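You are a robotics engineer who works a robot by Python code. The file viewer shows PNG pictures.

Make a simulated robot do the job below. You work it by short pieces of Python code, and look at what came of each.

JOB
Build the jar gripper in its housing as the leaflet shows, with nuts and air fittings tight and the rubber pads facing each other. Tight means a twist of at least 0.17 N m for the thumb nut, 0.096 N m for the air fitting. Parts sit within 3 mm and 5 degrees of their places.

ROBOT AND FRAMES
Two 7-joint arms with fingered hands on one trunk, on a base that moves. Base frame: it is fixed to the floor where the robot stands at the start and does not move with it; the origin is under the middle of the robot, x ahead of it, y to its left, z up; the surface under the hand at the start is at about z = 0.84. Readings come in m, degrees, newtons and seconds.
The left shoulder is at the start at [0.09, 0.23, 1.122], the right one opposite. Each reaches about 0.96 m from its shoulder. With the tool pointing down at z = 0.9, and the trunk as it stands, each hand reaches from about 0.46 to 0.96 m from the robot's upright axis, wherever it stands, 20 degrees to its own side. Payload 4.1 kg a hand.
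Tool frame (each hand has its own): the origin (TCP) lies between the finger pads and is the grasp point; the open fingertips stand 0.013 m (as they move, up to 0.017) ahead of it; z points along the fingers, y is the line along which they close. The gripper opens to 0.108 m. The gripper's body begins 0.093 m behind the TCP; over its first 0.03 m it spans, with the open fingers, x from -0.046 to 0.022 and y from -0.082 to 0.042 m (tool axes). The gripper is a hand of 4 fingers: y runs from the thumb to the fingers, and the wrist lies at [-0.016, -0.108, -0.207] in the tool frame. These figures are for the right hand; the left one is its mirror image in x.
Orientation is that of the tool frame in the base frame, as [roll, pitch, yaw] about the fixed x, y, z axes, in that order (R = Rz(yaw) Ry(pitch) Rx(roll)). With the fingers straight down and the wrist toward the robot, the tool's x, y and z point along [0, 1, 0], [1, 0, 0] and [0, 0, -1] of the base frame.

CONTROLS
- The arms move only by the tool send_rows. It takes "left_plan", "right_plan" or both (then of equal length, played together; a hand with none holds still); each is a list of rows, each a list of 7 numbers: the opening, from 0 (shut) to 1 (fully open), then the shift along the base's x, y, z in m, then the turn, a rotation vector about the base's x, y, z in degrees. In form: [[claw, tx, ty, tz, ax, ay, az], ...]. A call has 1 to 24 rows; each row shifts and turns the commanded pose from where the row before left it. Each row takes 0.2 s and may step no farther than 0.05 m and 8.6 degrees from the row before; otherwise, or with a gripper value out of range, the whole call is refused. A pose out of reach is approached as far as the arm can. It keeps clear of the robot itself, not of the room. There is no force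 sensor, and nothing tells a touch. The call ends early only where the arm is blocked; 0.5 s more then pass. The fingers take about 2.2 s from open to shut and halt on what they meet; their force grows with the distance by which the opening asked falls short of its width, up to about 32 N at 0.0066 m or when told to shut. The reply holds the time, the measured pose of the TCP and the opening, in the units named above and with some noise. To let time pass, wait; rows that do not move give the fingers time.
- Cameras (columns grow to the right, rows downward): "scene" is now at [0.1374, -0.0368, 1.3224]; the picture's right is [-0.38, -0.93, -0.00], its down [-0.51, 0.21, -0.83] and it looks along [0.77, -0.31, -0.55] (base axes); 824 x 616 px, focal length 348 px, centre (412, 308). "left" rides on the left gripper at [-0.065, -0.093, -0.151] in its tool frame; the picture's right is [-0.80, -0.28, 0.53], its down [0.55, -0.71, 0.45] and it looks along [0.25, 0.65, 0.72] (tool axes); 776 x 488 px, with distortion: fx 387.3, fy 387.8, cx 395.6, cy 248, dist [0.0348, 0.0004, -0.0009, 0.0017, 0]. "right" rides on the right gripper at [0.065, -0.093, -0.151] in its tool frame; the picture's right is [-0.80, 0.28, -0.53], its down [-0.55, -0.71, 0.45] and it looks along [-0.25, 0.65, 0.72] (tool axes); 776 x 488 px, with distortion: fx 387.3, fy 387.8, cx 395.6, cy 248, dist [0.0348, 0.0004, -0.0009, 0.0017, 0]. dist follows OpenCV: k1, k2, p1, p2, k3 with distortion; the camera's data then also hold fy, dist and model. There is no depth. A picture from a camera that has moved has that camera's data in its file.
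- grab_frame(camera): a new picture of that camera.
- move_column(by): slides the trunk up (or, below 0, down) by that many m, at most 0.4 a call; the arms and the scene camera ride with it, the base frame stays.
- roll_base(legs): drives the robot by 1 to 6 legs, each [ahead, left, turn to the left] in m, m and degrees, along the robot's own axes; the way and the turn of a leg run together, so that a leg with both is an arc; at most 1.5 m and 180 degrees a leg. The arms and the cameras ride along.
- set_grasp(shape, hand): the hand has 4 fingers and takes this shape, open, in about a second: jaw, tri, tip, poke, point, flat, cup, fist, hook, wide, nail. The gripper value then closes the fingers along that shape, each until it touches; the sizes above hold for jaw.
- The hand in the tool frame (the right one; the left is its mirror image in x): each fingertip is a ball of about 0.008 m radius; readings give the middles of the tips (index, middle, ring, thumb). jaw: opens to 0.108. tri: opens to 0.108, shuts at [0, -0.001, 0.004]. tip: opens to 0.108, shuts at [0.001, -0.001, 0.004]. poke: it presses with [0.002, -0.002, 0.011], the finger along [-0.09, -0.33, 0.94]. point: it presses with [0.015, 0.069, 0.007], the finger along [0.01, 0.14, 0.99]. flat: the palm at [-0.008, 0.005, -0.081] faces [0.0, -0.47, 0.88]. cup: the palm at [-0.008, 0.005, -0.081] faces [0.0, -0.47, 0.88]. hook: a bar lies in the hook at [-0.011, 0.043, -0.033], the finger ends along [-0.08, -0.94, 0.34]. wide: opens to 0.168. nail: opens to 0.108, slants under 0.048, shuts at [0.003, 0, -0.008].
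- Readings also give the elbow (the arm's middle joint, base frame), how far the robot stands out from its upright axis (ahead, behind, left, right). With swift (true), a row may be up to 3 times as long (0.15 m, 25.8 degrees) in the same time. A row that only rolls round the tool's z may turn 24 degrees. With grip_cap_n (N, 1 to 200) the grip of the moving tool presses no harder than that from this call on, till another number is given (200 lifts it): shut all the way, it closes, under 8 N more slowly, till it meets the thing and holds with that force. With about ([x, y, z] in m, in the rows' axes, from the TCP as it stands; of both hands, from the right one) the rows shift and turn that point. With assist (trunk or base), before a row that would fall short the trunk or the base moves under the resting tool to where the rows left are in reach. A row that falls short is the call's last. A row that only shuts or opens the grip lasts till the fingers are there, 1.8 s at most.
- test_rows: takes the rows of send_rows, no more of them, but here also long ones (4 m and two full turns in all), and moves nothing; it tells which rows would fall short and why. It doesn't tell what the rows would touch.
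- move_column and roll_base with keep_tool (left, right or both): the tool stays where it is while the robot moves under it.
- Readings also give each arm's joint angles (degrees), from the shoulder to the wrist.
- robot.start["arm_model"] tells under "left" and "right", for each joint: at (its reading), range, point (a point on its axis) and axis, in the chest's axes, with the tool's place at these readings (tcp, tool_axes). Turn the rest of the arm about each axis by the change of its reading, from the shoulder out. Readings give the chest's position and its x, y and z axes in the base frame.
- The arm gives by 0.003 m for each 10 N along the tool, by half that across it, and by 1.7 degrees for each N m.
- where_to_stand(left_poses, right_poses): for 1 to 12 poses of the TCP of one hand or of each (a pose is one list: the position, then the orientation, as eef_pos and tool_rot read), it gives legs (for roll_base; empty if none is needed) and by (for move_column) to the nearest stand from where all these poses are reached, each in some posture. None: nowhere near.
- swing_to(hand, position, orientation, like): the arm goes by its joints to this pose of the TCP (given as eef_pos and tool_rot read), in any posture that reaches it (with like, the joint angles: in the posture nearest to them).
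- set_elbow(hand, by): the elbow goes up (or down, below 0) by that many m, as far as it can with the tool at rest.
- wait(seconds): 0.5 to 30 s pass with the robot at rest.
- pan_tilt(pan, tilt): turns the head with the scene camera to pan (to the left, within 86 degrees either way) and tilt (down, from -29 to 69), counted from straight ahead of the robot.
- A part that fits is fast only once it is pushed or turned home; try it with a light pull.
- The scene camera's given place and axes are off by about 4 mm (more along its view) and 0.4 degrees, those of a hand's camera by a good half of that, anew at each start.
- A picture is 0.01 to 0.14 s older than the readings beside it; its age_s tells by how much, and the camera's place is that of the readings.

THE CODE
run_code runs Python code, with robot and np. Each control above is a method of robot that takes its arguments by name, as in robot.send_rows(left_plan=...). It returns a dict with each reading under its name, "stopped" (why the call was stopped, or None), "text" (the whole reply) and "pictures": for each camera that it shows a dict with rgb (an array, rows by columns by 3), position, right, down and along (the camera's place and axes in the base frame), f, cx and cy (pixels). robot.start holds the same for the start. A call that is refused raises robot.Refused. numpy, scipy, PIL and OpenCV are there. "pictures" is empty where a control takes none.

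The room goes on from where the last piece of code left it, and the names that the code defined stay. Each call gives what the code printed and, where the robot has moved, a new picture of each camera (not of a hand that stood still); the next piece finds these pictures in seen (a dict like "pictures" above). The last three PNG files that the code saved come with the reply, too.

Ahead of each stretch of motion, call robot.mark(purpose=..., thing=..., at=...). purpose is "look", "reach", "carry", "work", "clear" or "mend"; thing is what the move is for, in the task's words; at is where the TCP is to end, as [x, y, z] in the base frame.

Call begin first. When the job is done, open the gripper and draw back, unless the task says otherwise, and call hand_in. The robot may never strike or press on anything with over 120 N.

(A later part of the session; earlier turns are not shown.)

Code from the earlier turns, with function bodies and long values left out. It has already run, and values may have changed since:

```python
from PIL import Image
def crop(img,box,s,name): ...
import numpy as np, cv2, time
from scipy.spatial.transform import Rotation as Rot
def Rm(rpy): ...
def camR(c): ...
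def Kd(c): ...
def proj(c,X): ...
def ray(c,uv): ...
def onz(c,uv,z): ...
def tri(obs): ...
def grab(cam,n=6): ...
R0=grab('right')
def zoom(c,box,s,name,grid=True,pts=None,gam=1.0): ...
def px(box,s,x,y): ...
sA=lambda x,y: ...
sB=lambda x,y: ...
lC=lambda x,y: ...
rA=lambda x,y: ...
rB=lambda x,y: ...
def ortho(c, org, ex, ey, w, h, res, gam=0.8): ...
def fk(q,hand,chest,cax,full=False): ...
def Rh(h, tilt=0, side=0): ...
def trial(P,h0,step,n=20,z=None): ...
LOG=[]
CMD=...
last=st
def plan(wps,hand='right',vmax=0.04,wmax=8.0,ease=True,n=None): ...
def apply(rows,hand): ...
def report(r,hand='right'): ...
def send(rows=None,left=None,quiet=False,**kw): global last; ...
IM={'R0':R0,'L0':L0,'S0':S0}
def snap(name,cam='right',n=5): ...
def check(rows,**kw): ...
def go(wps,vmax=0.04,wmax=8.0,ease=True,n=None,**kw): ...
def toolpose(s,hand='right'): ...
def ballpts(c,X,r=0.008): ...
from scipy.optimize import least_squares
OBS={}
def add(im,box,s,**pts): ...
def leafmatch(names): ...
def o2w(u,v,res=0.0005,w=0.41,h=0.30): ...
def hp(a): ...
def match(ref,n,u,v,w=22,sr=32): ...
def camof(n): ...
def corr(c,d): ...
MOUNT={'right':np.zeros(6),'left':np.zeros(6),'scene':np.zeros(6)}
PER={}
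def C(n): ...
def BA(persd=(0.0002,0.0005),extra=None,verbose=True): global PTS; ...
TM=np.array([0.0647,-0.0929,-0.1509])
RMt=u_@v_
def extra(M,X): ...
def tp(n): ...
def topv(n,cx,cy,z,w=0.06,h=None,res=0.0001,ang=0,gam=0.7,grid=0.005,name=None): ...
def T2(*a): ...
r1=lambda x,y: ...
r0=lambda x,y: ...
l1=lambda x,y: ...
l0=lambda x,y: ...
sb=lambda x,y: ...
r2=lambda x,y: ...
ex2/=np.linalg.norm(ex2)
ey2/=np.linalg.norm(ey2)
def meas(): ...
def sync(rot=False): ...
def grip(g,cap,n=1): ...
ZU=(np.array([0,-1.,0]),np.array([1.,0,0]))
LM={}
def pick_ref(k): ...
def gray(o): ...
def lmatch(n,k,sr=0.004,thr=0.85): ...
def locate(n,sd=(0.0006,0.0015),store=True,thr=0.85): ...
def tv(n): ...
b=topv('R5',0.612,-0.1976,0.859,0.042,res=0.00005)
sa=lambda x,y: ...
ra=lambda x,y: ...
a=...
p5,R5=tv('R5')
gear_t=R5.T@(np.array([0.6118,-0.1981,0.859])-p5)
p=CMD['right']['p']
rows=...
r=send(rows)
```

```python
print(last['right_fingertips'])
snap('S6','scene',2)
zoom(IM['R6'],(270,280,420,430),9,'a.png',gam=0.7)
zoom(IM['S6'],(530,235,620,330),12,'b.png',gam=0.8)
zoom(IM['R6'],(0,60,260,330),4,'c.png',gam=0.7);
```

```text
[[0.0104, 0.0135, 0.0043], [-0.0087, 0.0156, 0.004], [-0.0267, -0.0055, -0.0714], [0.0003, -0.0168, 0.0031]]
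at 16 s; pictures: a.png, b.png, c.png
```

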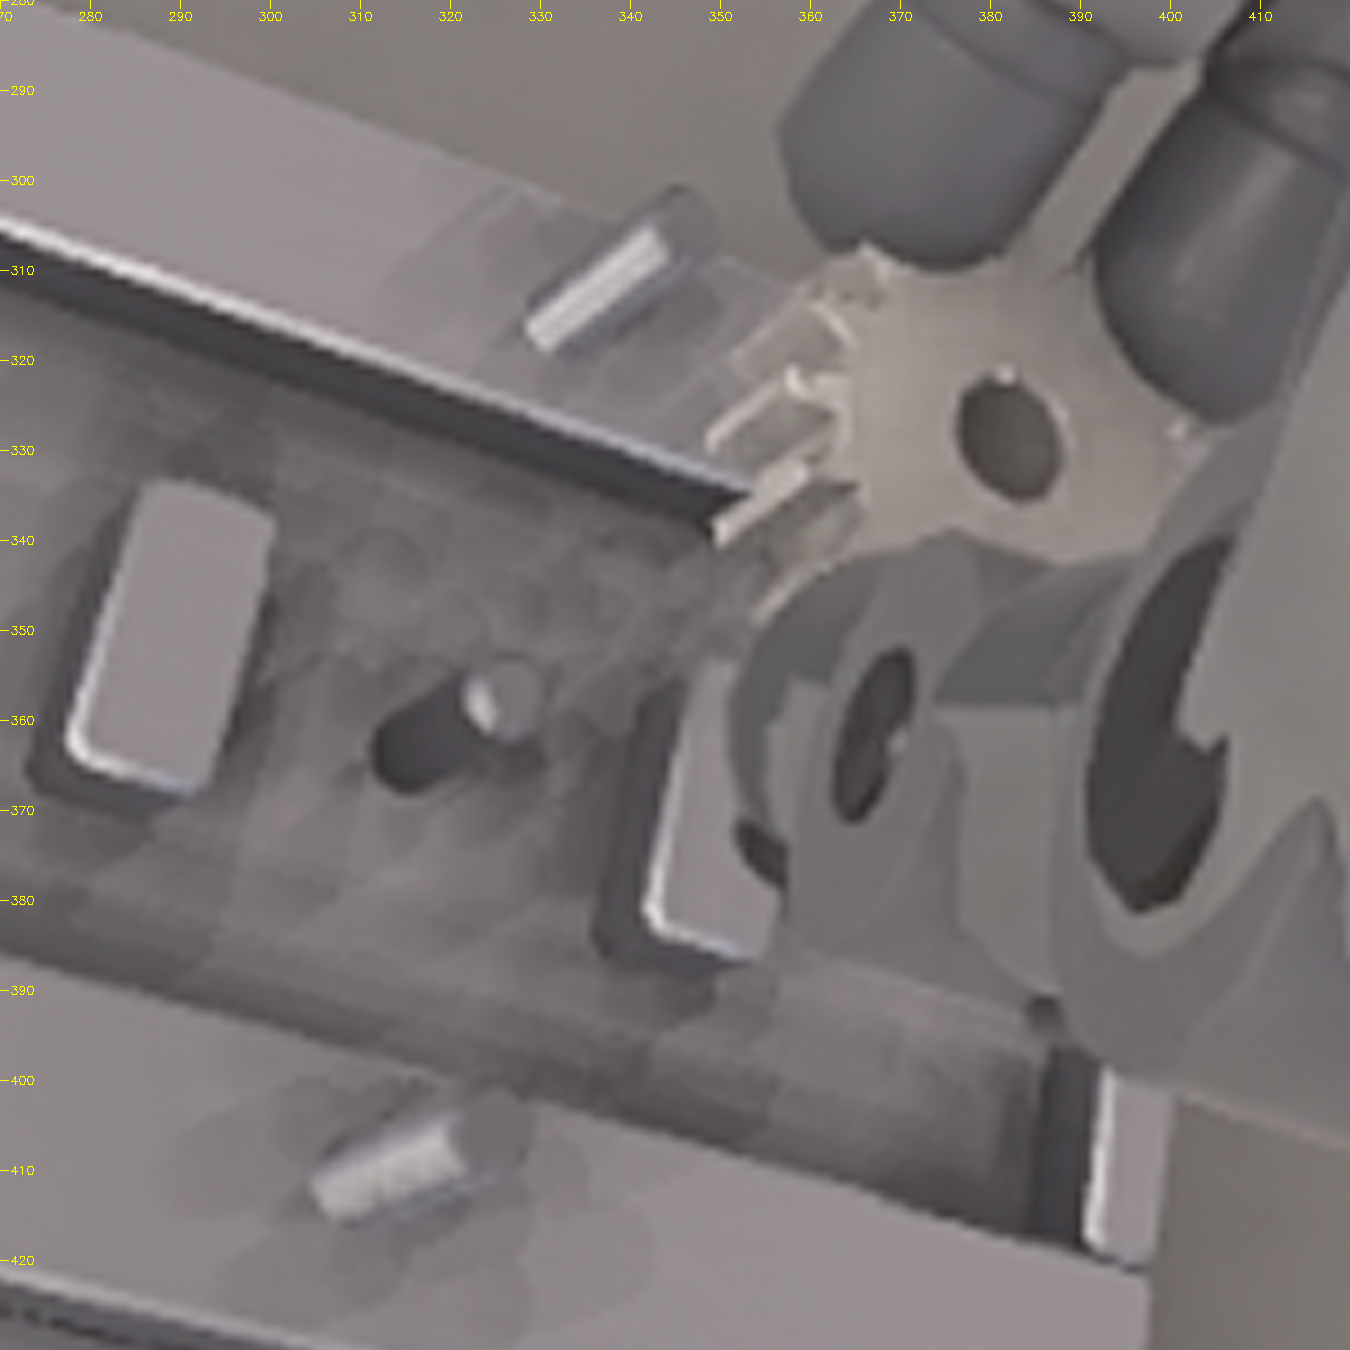

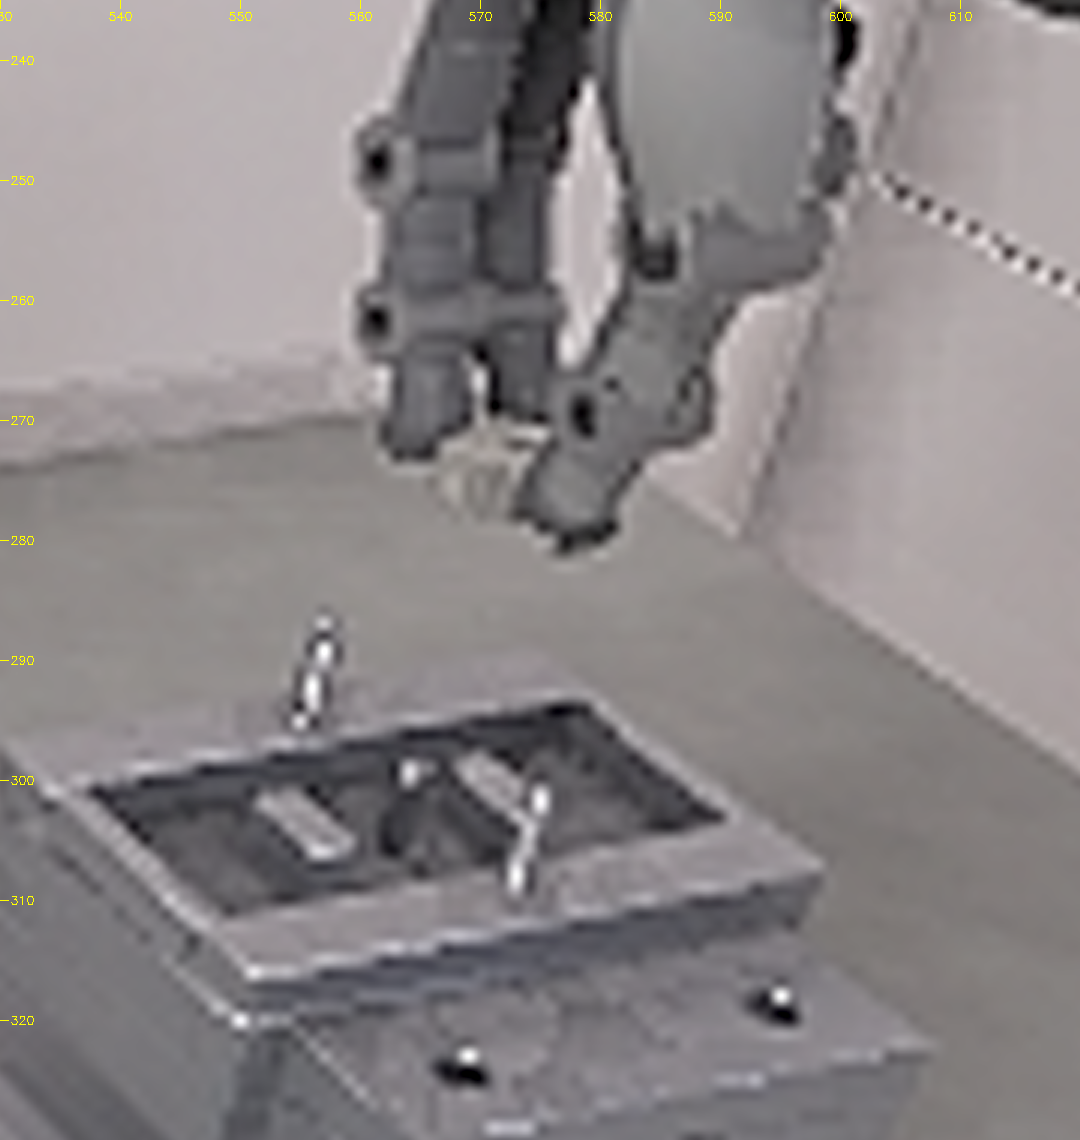

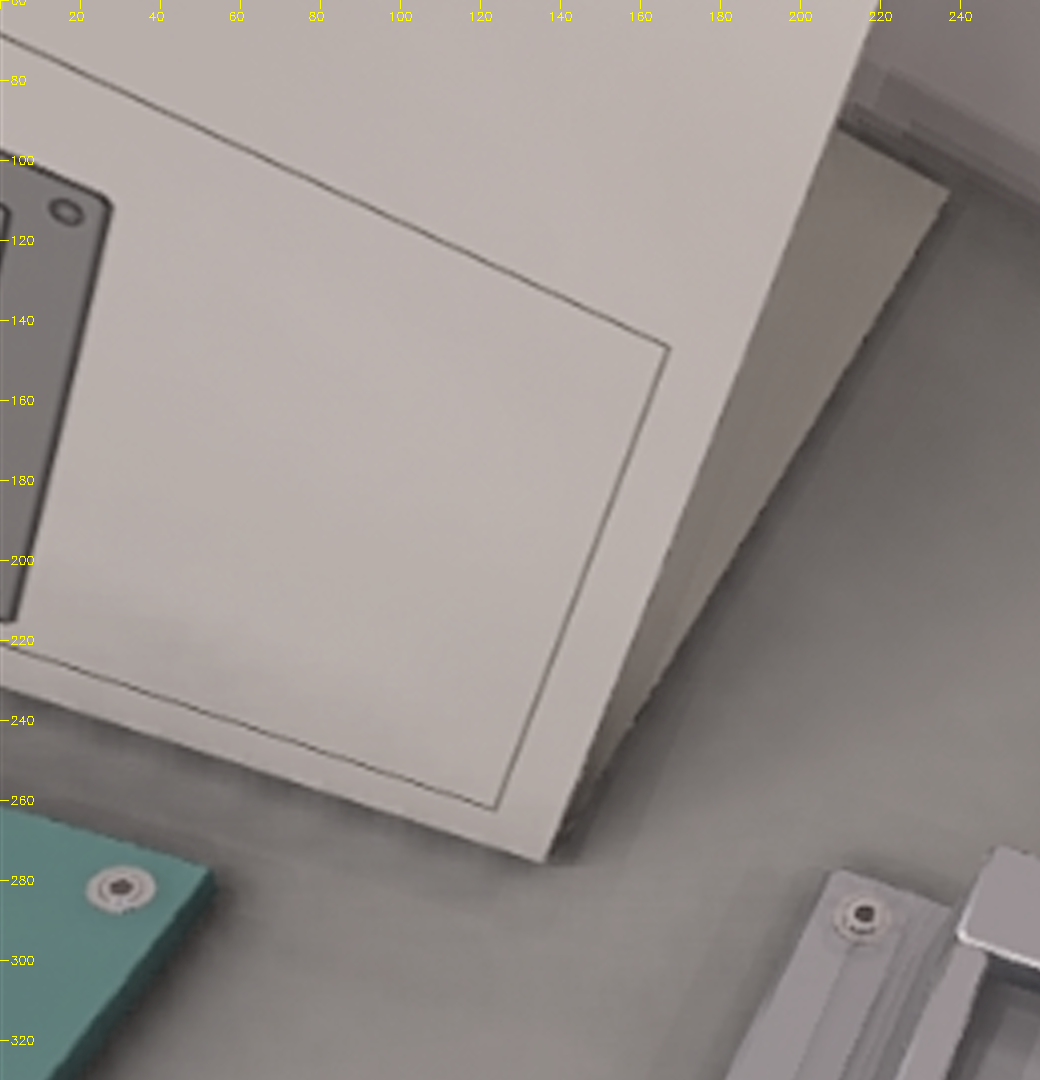

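```python
add('R6',(0,60),4,mat_fr=(121,887),h_fl=(864,914),fr1=(669,346),fr2=(496,808),lfc=(543,861),dscrew=(66,211))
add('R6',(150,150),4,port1=(312,1265.5))
add('R6',(270,280),9,axle=(505,698),studF=(683,222),studN=(492,1133))
add('R0',(230,240),7,axle=(855,436),studF=(952,291),studN=(811,541))
add('R1',(0,130),4,dscrew=(1385,289))
add('R0',(170,120),10,dscrew=(886,538))
a=zoom(IM['R0'],(260,170,330,260),8,None,gam=0.7); b=zoom(IM['R1'],(345,210,435,320),6.545,None,gam=0.7)
print(a.shape,b.shape)
Image.fromarray(np.hstack([a[:719],b[:719]])).save('b.png')
def camtool():
    m=MOUNT['right']; Rc=RMt@Rot.from_rotvec(m[3:]).as_matrix()
    return dict(position=TM+RMt@m[:3],right=Rc[:,0],down=Rc[:,1],along=Rc[:,2],f=387.3,fy=387.8,cx=395.6,cy=248.0,dist=R0['dist'])
def CT(n): return dict(camtool(),rgb=IM[n]['rgb'])
def draw(c,box,s,polys,gam=0.7,cols=None):
    o=zoom(c,box,s,None,gam=gam)
    for i,P_ in enumerate(polys):
        q=(proj(c,np.array(P_))-np.array(box[:2]))*s
        cv2.polylines(o,[np.round(q*16).astype(np.int32)],False,(255,0,0) if cols is None else cols[i],1,cv2.LINE_AA,4)
    return o
def circ(c,r,z=0,n=48): t=np.linspace(0,2*np.pi,n+1); return np.c_[c[0]+r*np.cos(t),c[1]+r*np.sin(t),np.full(n+1,z)]
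def gearpolys(ph):
    P_=[]
    for k in range(16):
        a=np.radians(ph+22.5*k)
        for rr,hw in [(10.1,-1.25),(12,-1.0),(13.5,-0.4),(13.5,0.4),(12,1.0),(10.1,1.25)]:
            P_.append([1e-3*(rr*np.cos(a)-hw*np.sin(a)),1e-3*(rr*np.sin(a)+hw*np.cos(a)),0])
    P_=np.array(P_+P_[:1]); out=[P_,circ((0,0),0.0033)]
    for k in range(16):
        a=np.radians(ph+22.5*k); q=0.0135*np.array([np.cos(a),np.sin(a),0]); out.append(np.array([q,q+[0,0,0.01]]))
    return out
def place(polys,t,rv=(0,0,0)): Rr=Rot.from_rotvec(np.radians(rv)).as_matrix(); return [np.array(P_)@Rr.T+np.array(t) for P_ in polys]
box=(340,295,415,360)
a=draw(CT('R5'),box,10,place(gearpolys(0),gear_t)); b=draw(CT('R6'),box,10,place(gearpolys(-3),gear_t+[0,-0.0003,0.001]))
Image.fromarray(np.vstack([np.hstack([a,b]),np.hstack([zoom(IM['R5'],box,10,None,gam=0.7),zoom(IM['R6'],box,10,None,gam=0.7)])])).save('a.png')
```

```text
(720, 560, 3) (719, 589, 3)
at 16 s; pictures: b.png, a.png
```

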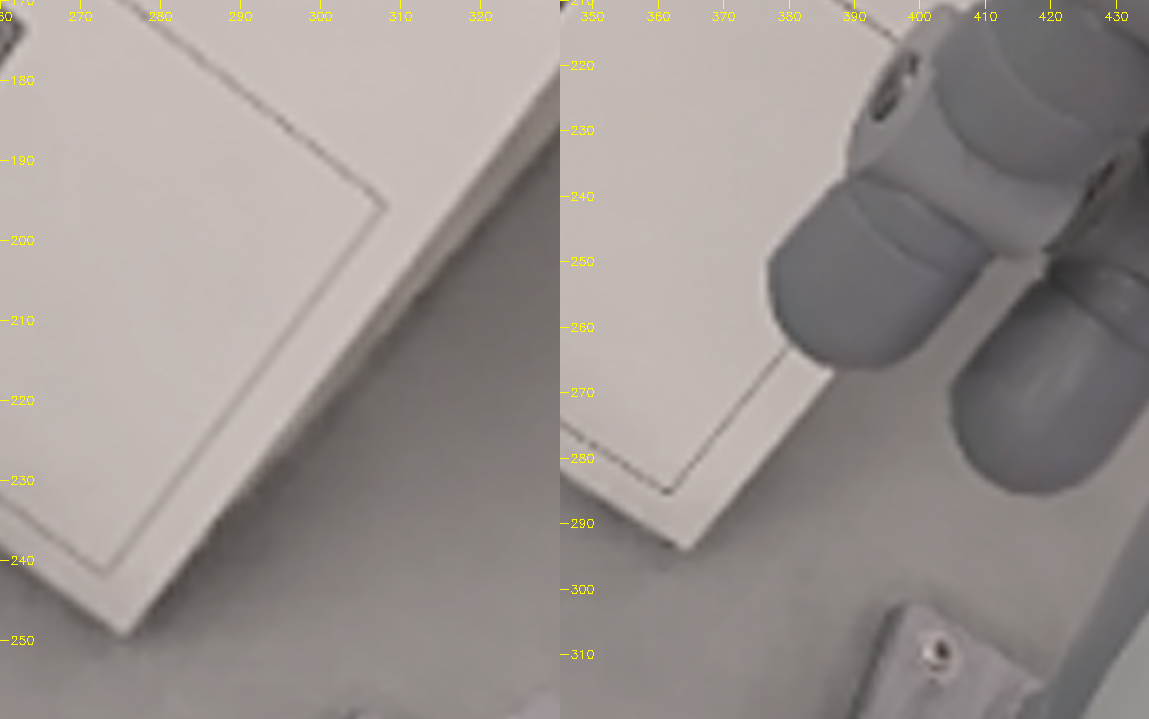

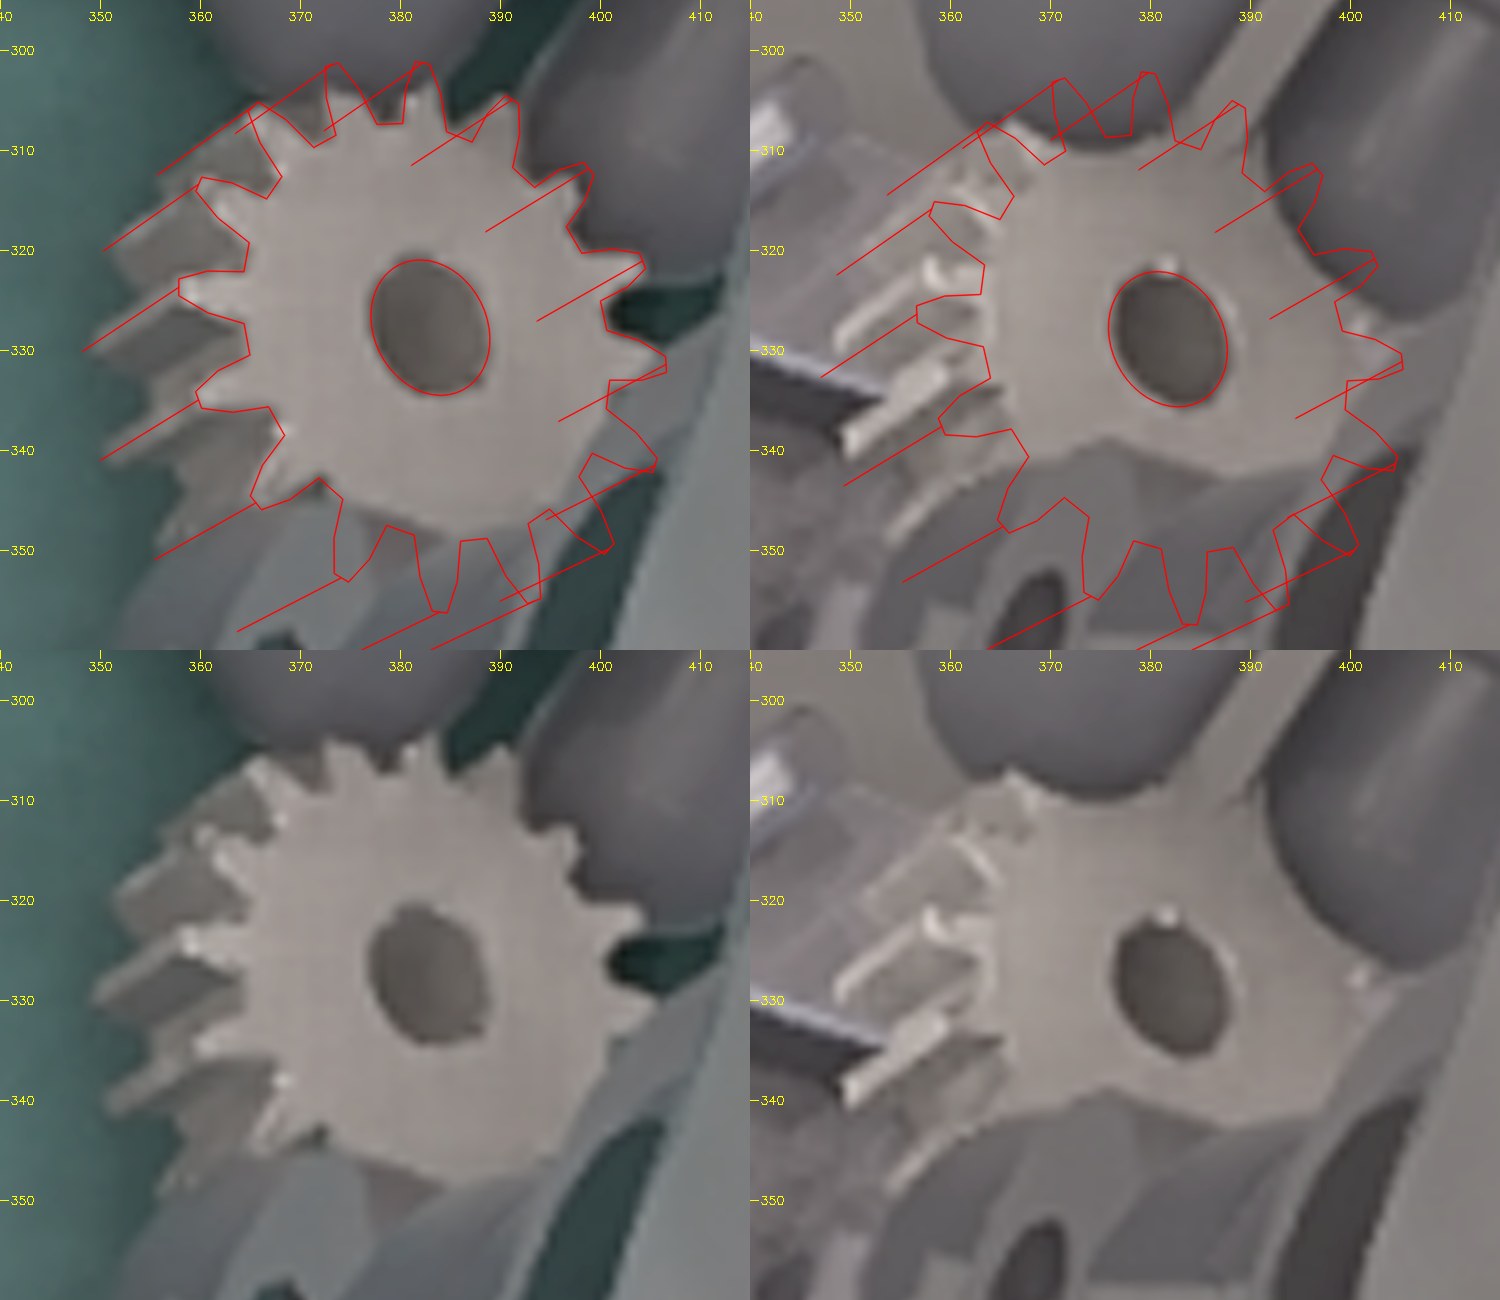

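```python
add('R0',(260,170),8,fr1=(388,208),fr2=(105,577),lfc=(124,638))
add('R1',(345,210),6.545,fr2=(669-560,493),lfc=(688-560,550),h_fl=(941-560,651))
OBS['h_nl']['S0']=np.array(px((505,275),11,500,848))
def BA2(): BA(persd=(0.0008,0.0012),extra=extra)
BA2()
for k in PTS:
    if not k.startswith('lf') or k=='lfc': print(k,PTS[k])
print(tv('R6'),tv('R5')[0])
def edgepts(c,P3,sr=2.0,sign=0,ch=None):
    # subpixel edge points along the normals of a projected polyline
    g=cv2.GaussianBlur(c['rgb'].astype(np.float32),(0,0),0.5); g=g.mean(2) if ch is None else g@np.array(ch,np.float32)
    q=proj(c,P3); t=np.gradient(q,axis=0); t/=np.linalg.norm(t,axis=1)[:,None]; nrm=np.c_[t[:,1],-t[:,0]]
    s=np.arange(-sr,sr+.01,0.1); S=(q[:,None,:]+s[None,:,None]*nrm[:,None,:]).astype(np.float32)
    v=cv2.remap(g,S[...,0],S[...,1],cv2.INTER_CUBIC); d=cv2.GaussianBlur(np.gradient(v,axis=1),(9,1),2.5)
    d=np.abs(d) if sign==0 else d*sign
    j=d.argmax(1); return q+s[j][:,None]*nrm,nrm,d.max(1)*10
def fitgear(n,picks,t0):
    c=CT(n); E,_,_=edgepts(c,circ((0,0),0.0033,0,36)[:-1]+t0,2.0)
    def f(x):
        Rr=Rot.from_rotvec(x[3:6]).as_matrix(); t=x[:3]; res=[]
        v=ray(c,E); nz=Rr[:,2]; Y=c['position']+v*(((t-c['position'])@nz)/(v@nz))[:,None]
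        res.append((np.linalg.norm(Y-t,axis=1)-x[6])/0.0002/2)
        for k,z,uv in picks:
            a=np.radians(22.5*k); res.append((proj(c,t+Rr@np.array([0.013*np.cos(a),0.013*np.sin(a),z]))-uv)/0.5)
        res.append([(t[2]-t0[2])/0.002])
        return np.concatenate(res)
    s=least_squares(f,np.r_[t0,0,0,0,0.0033],loss='soft_l1',x_scale=1e-3); sd=np.sqrt(np.diag(np.linalg.inv(s.jac.T@s.jac)))
    print(n,(s.x[:3]*1e3).round(2),np.degrees(s.x[3:6]).round(1),s.x[6],'sd',(sd[:3]*1e3).round(2),np.degrees(sd[3:6]).round(1),'cost',s.cost); return s.x
x5=fitgear('R5',[(0,.0003,(358.7,324)),(0,.0097,(349.7,329.6)),(-1,.0003,(360.4,334.6)),(-1,.0097,(350.8,340.6)),(1,.0003,(360.5,313.6)),(1,.0097,(351.6,320)),(2,.0003,(365.8,306.4)),(-2,.0097,(356.3,349.7))],gear_t)
x6=fitgear('R6',[(0,.0003,(358.2,322)),(0,.0097,(349,329.1)),(-1,.0003,(359.2,332)),(-1,.0097,(349.9,339.7)),(1,.0003,(360.8,314)),(1,.0097,(351.6,320)),(2,.0003,(366,307.6)),(-2,.0097,(354.2,348.7))],gear_t+[0,0,0.001])
a=draw(CT('R6'),box,10,place(gearpolys(0),x6[:3],np.degrees(x6[3:6]))); Image.fromarray(a).save('a.png')
```

```text
L0 22 rms 0.09 per [-0.69  0.32 -0.39] [-0.048 -0.013 -0.049] []
L1 28 rms 0.13 per [-0.5  -0.7   0.61] [ 0.059 -0.014  0.052] []
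R0 40 rms 0.17 per [ 0.01 -0.28 -0.28] [-0.039  0.006  0.001] []
R1 28 rms 0.09 per [-0.33 -0.66  0.36] [ 0.041 -0.018 -0.032] []
R2 12 rms 0.09 per [ 0.3  -0.42 -1.4 ] [ 0.017  0.017 -0.013] []
R3 15 rms 0.08 per [ 0.78  0.61 -0.31] [-0.021 -0.017  0.031] []
R4 15 rms 0.12 per [-1.62 -0.16  0.03] [ 0.081 -0.022 -0.085] []
R5 15 rms 0.11 per [0.09 0.49 0.7 ] [-0.059 -0.022  0.071] []
R6 10 rms 0.1 per [-0.01  0.73  1.26] [-0.016  0.04   0.033] []
S0 16 rms 0.14 per [ 0.11  0.16 -0.2 ] [-0.007 -0.003 -0.008] []
right [2.05 2.31 2.35] [-0.04   0.043  0.127] sd [0.75 0.79 1.36] [0.117 0.084 0.081]
left [-1.09  0.01  1.87] [-0.009  0.01   0.018] sd [0.86 0.82 1.36] [0.104 0.116 0.095]
scene [ 2.96  4.44 -6.21] [-0.309 -0.152 -0.385] sd [2.02 2.37 1.8 ] [0.196 0.162 0.119]
mat_fl [ 0.6586 -0.0707  0.8514]
mat_fr [ 0.6273 -0.4251  0.8515]
mat_nr [ 0.452  -0.4099  0.8514]
mat_nl [ 0.4832 -0.0551  0.8514]
nutL [ 0.6259 -0.1013  0.8663]
nutR [ 0.5462 -0.3492  0.8663]
fit1 [ 0.4919 -0.335   0.8743]
fit2 [ 0.4876 -0.3848  0.8742]
cov_h0 [ 0.5418 -0.1072  0.8564]
cov_h1 [ 0.5455 -0.1368  0.8565]
cov_h2 [ 0.549  -0.1665  0.8567]
h_fl [ 0.6519 -0.5184  0.8507]
h_nl [ 0.5288 -0.5083  0.8438]
h_nr [ 0.5132 -0.6494  0.8506]
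port1 [ 0.541  -0.5475  0.8971]
port2 [ 0.5352 -0.6118  0.8972]
cov_c1 [ 0.5742 -0.1739  0.8556]
cov_c0 [ 0.5645 -0.0945  0.8555]
fr1 [ 0.6919 -0.4657  0.9316]
fr2 [ 0.6528 -0.4611  0.8525]
lfc [ 0.6485 -0.4696  0.8464]
dscrew [ 0.6926 -0.3977  0.9107]
axle [ 0.5998 -0.5851  0.9129]
studF [ 0.6315 -0.5887  0.9242]
studN [ 0.5702 -0.5831  0.9257]
(array([ 0.5984, -0.5843,  0.9851]), array([[ 0.2858,  0.9583, -0.0042],
       [ 0.9583, -0.2858,  0.0019],
       [ 0.0006, -0.0045, -1.    ]])) [ 0.6131 -0.1971  0.864 ]
R5 [-1.18 -0.57  4.16] [ -0.2   0.5 -22.1] 0.003434860010908927 sd [0.41 0.64 1.09] [1.2 1.2 0.8] cost 3.25719571494872
R6 [-1.92  0.11  6.61] [  4.1   0.1 -15.6] 0.0034215028456923615 sd [0.46 0.73 1.26] [1.4 1.1 0.9] cost 4.733796016962941
at 16 s; pictures: a.png
```

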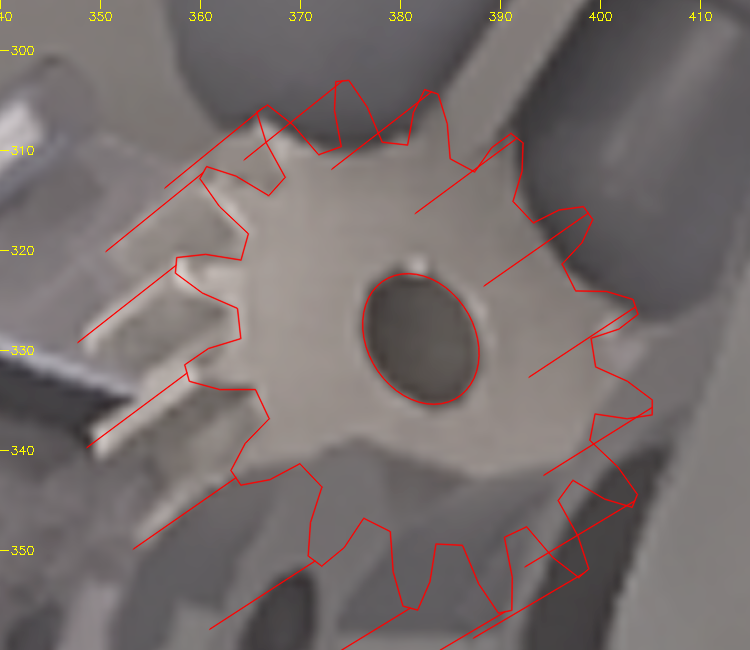

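```python
HP=dict(x=0.5998,y=-0.5851,z=0.9065,a=-5.15)
def H2W(P_,hp=None):
    hp=hp or HP; a=np.radians(hp['a']); P_=np.array(P_,float)*1e-3   # housing axes: u forward, v left, w up (mm)
    return np.array([hp['x'],hp['y'],hp['z']])+P_@np.array([[np.cos(a),np.sin(a),0],[-np.sin(a),np.cos(a),0],[0,0,1]])
def W2H(X,hp=None):
    hp=hp or HP; a=np.radians(hp['a']); return (np.array(X)-[hp['x'],hp['y'],hp['z']])@np.array([[np.cos(a),np.sin(a),0],[-np.sin(a),np.cos(a),0],[0,0,1]]).T*1e3
def hv(n,w=0,u=0,v=0,W=0.135,Hh=0.10,res=0.0001,name=None,gam=0.7):
    X=H2W((u,v,w)); return topv(n,X[0],X[1],X[2],W,Hh,res=res,ang=HP['a'],name=name,gam=gam)
hv('R6',name='a.png'); hv('R0',name='b.png'); hv('S0',name='c.png');
print(W2H(PTS['port1']),W2H(PTS['port2']),W2H(PTS['h_fl']),W2H(PTS['h_nr']))
```

```text
[-61.9299  32.1984  -9.352 ] [-61.9596 -32.4079  -9.348 ] [ 45.9229  71.1517 -55.7713] [-80.5087 -71.8366 -55.9469]
at 16 s; pictures: a.png, b.png, c.png
```

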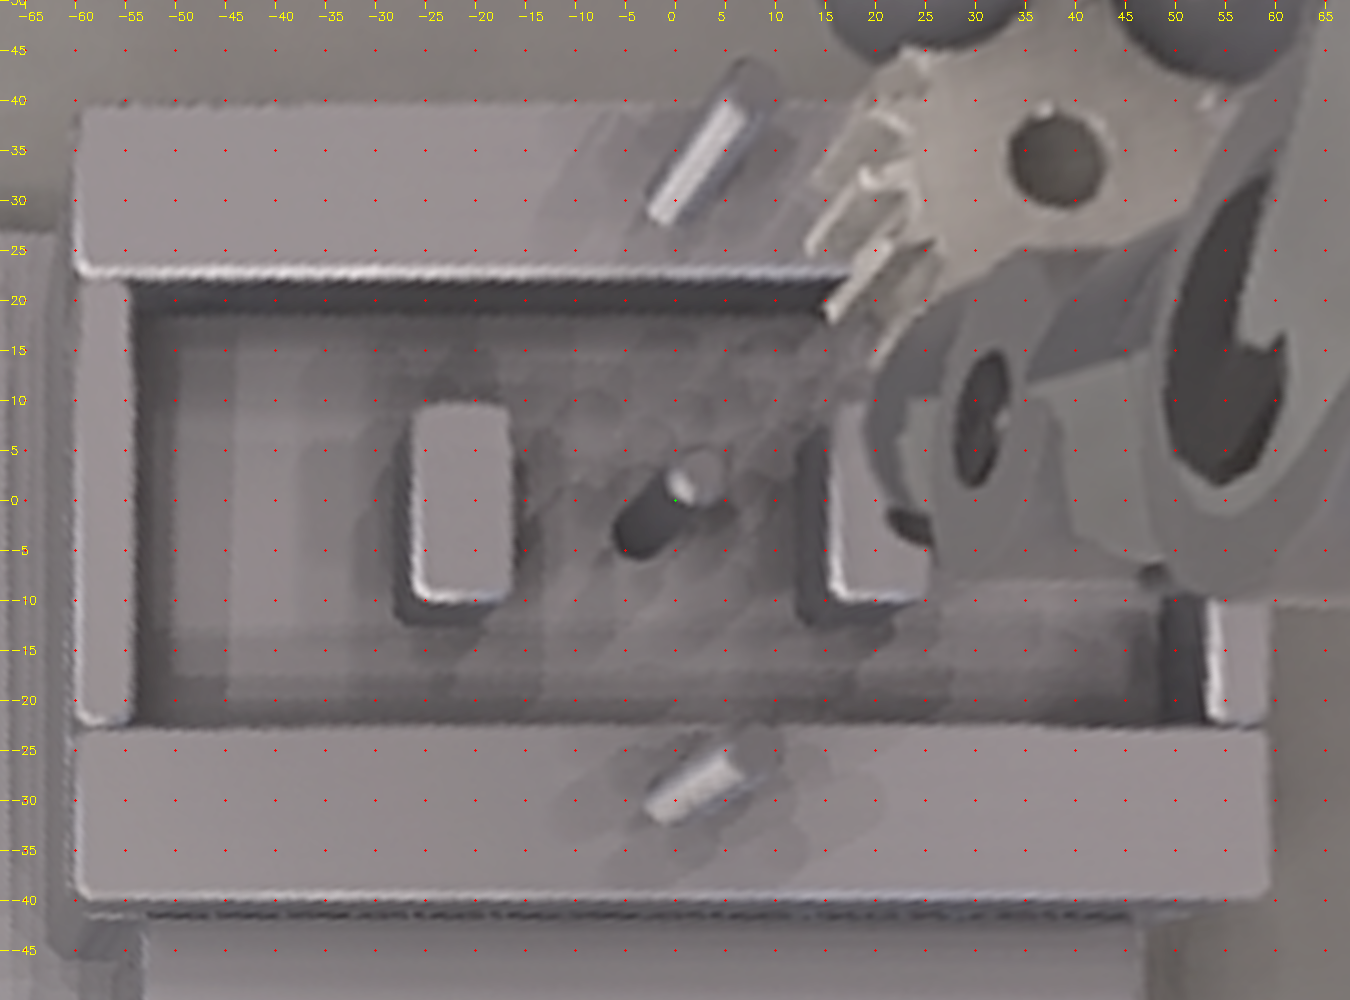

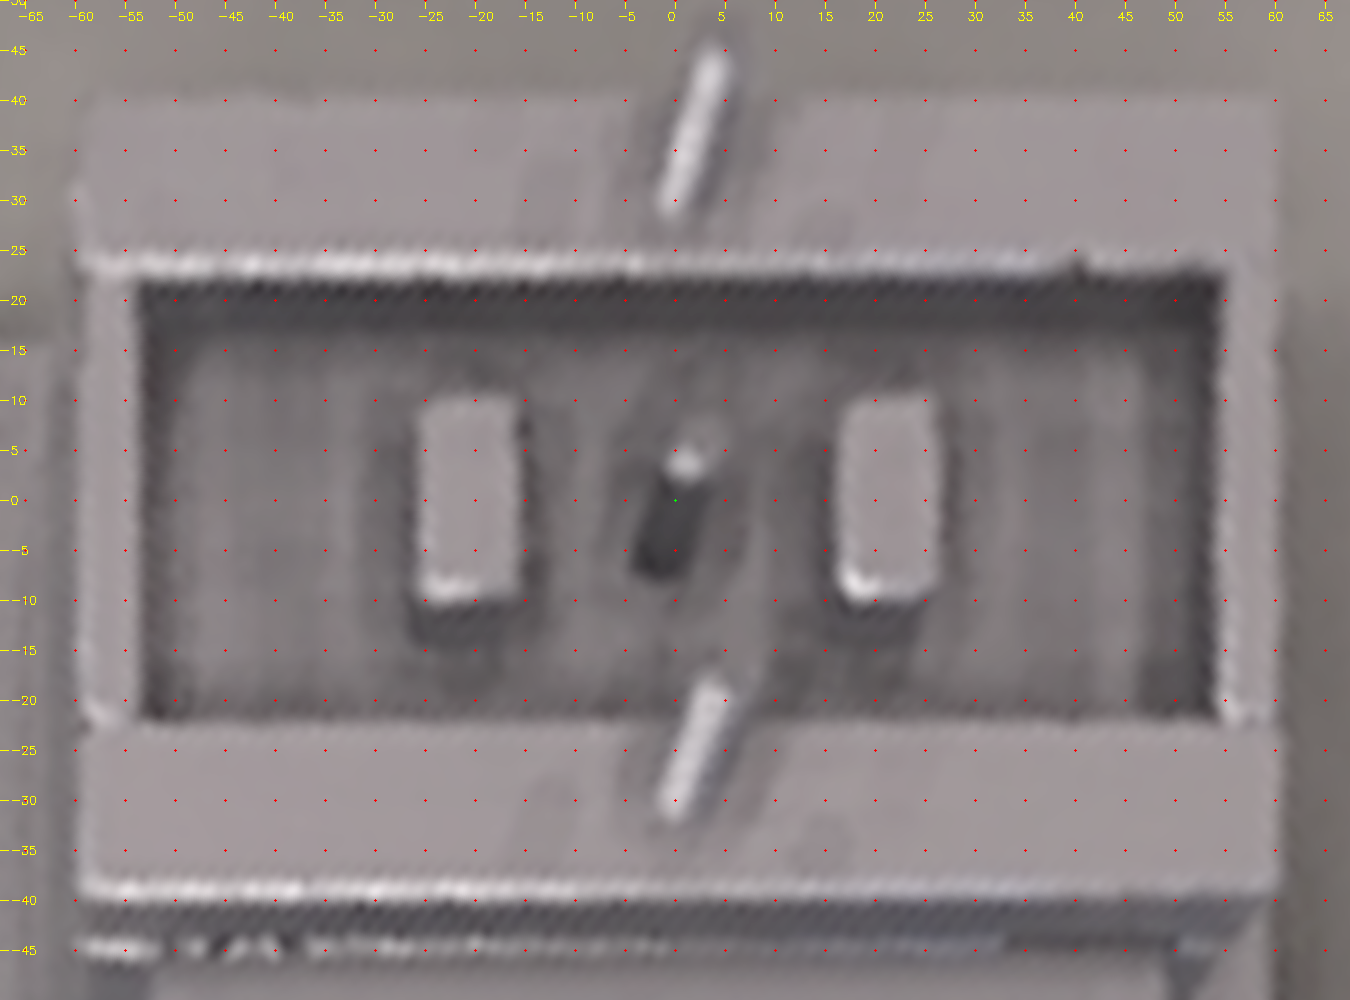

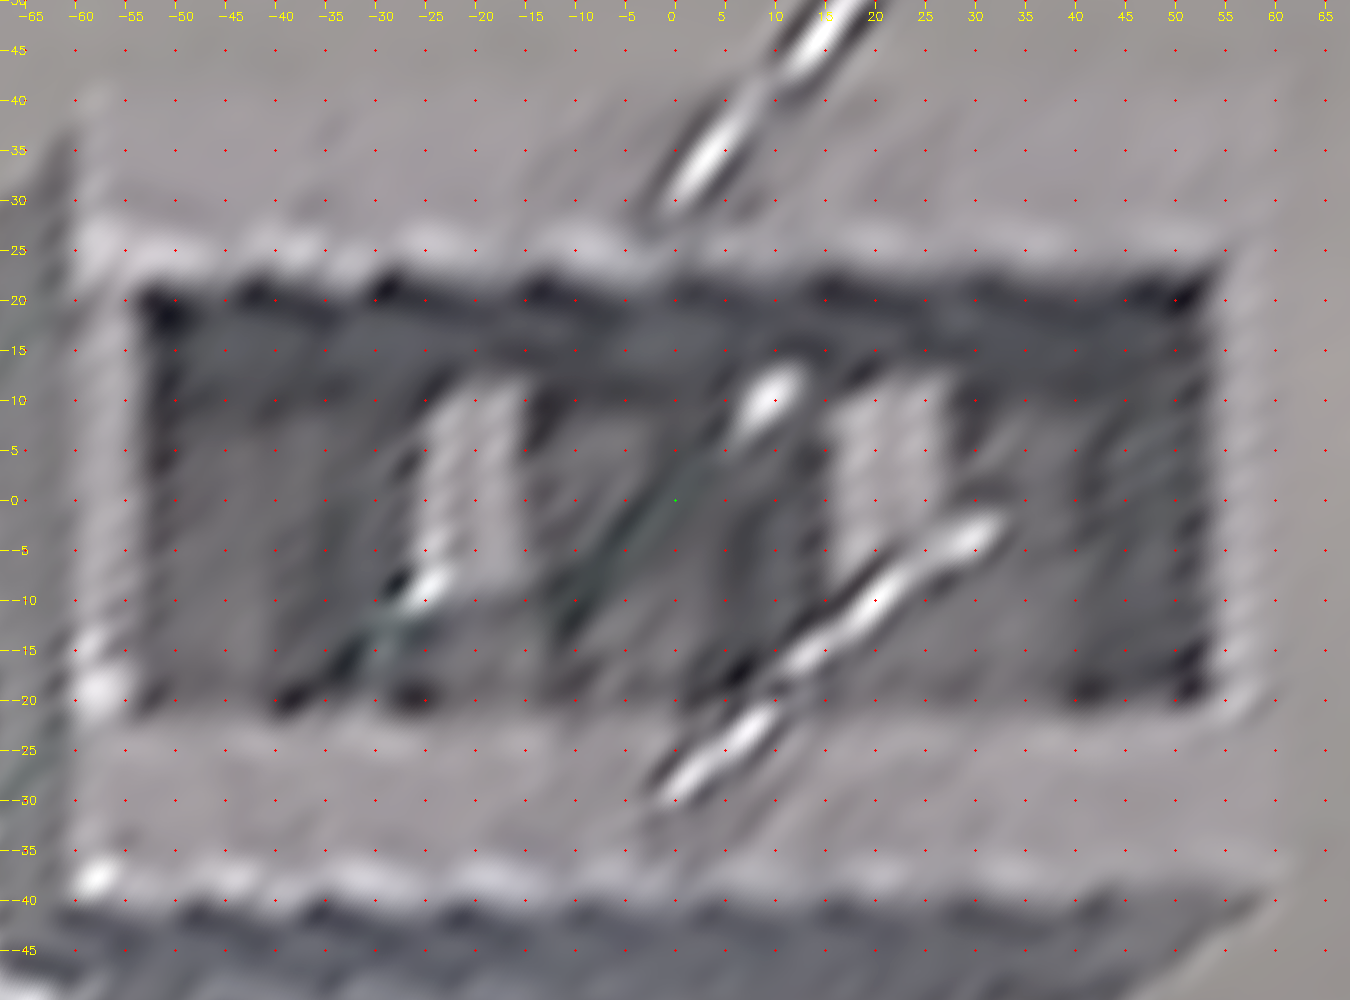

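```python
CMD['right']['p']=tv('R6')[0]
gb=np.array([-0.0017,-0.0010,0.0150])   # bore's lower end in the tool frame
R=Rh(-77,-4.3); T=H2W((0,0,6.5+14))-R@gb
robot.mark(purpose='carry',thing='gear',at=T.tolist())
r=go([(T,R,0)],grip_cap_n=5); print(r['right_fingertips'])
snap('R7'); locate('R7',store=False)
zoom(IM['R7'],(230,230,460,460),6,'a.png',gam=0.7); hv('R7',name='b.png');
```

```text
t 18.4 stop None pos [ 0.6013 -0.5826  0.9429] err mm [-0.1  2.   0.9] rot err [-0.2 -0.   0.1] w 0.0138 q [44.2, 79.2, -38.3, 106.7, 47.5, -107.9, 104.6] elb [0.2411, -0.588, 1.0769]
[[0.0097, 0.0129, 0.0048], [-0.0099, 0.0149, 0.0038], [-0.0275, -0.0047, -0.0699], [-0.0013, -0.0184, 0.0023]]
no landmarks
at 18 s; pictures: scene, right, a.png, b.png
```

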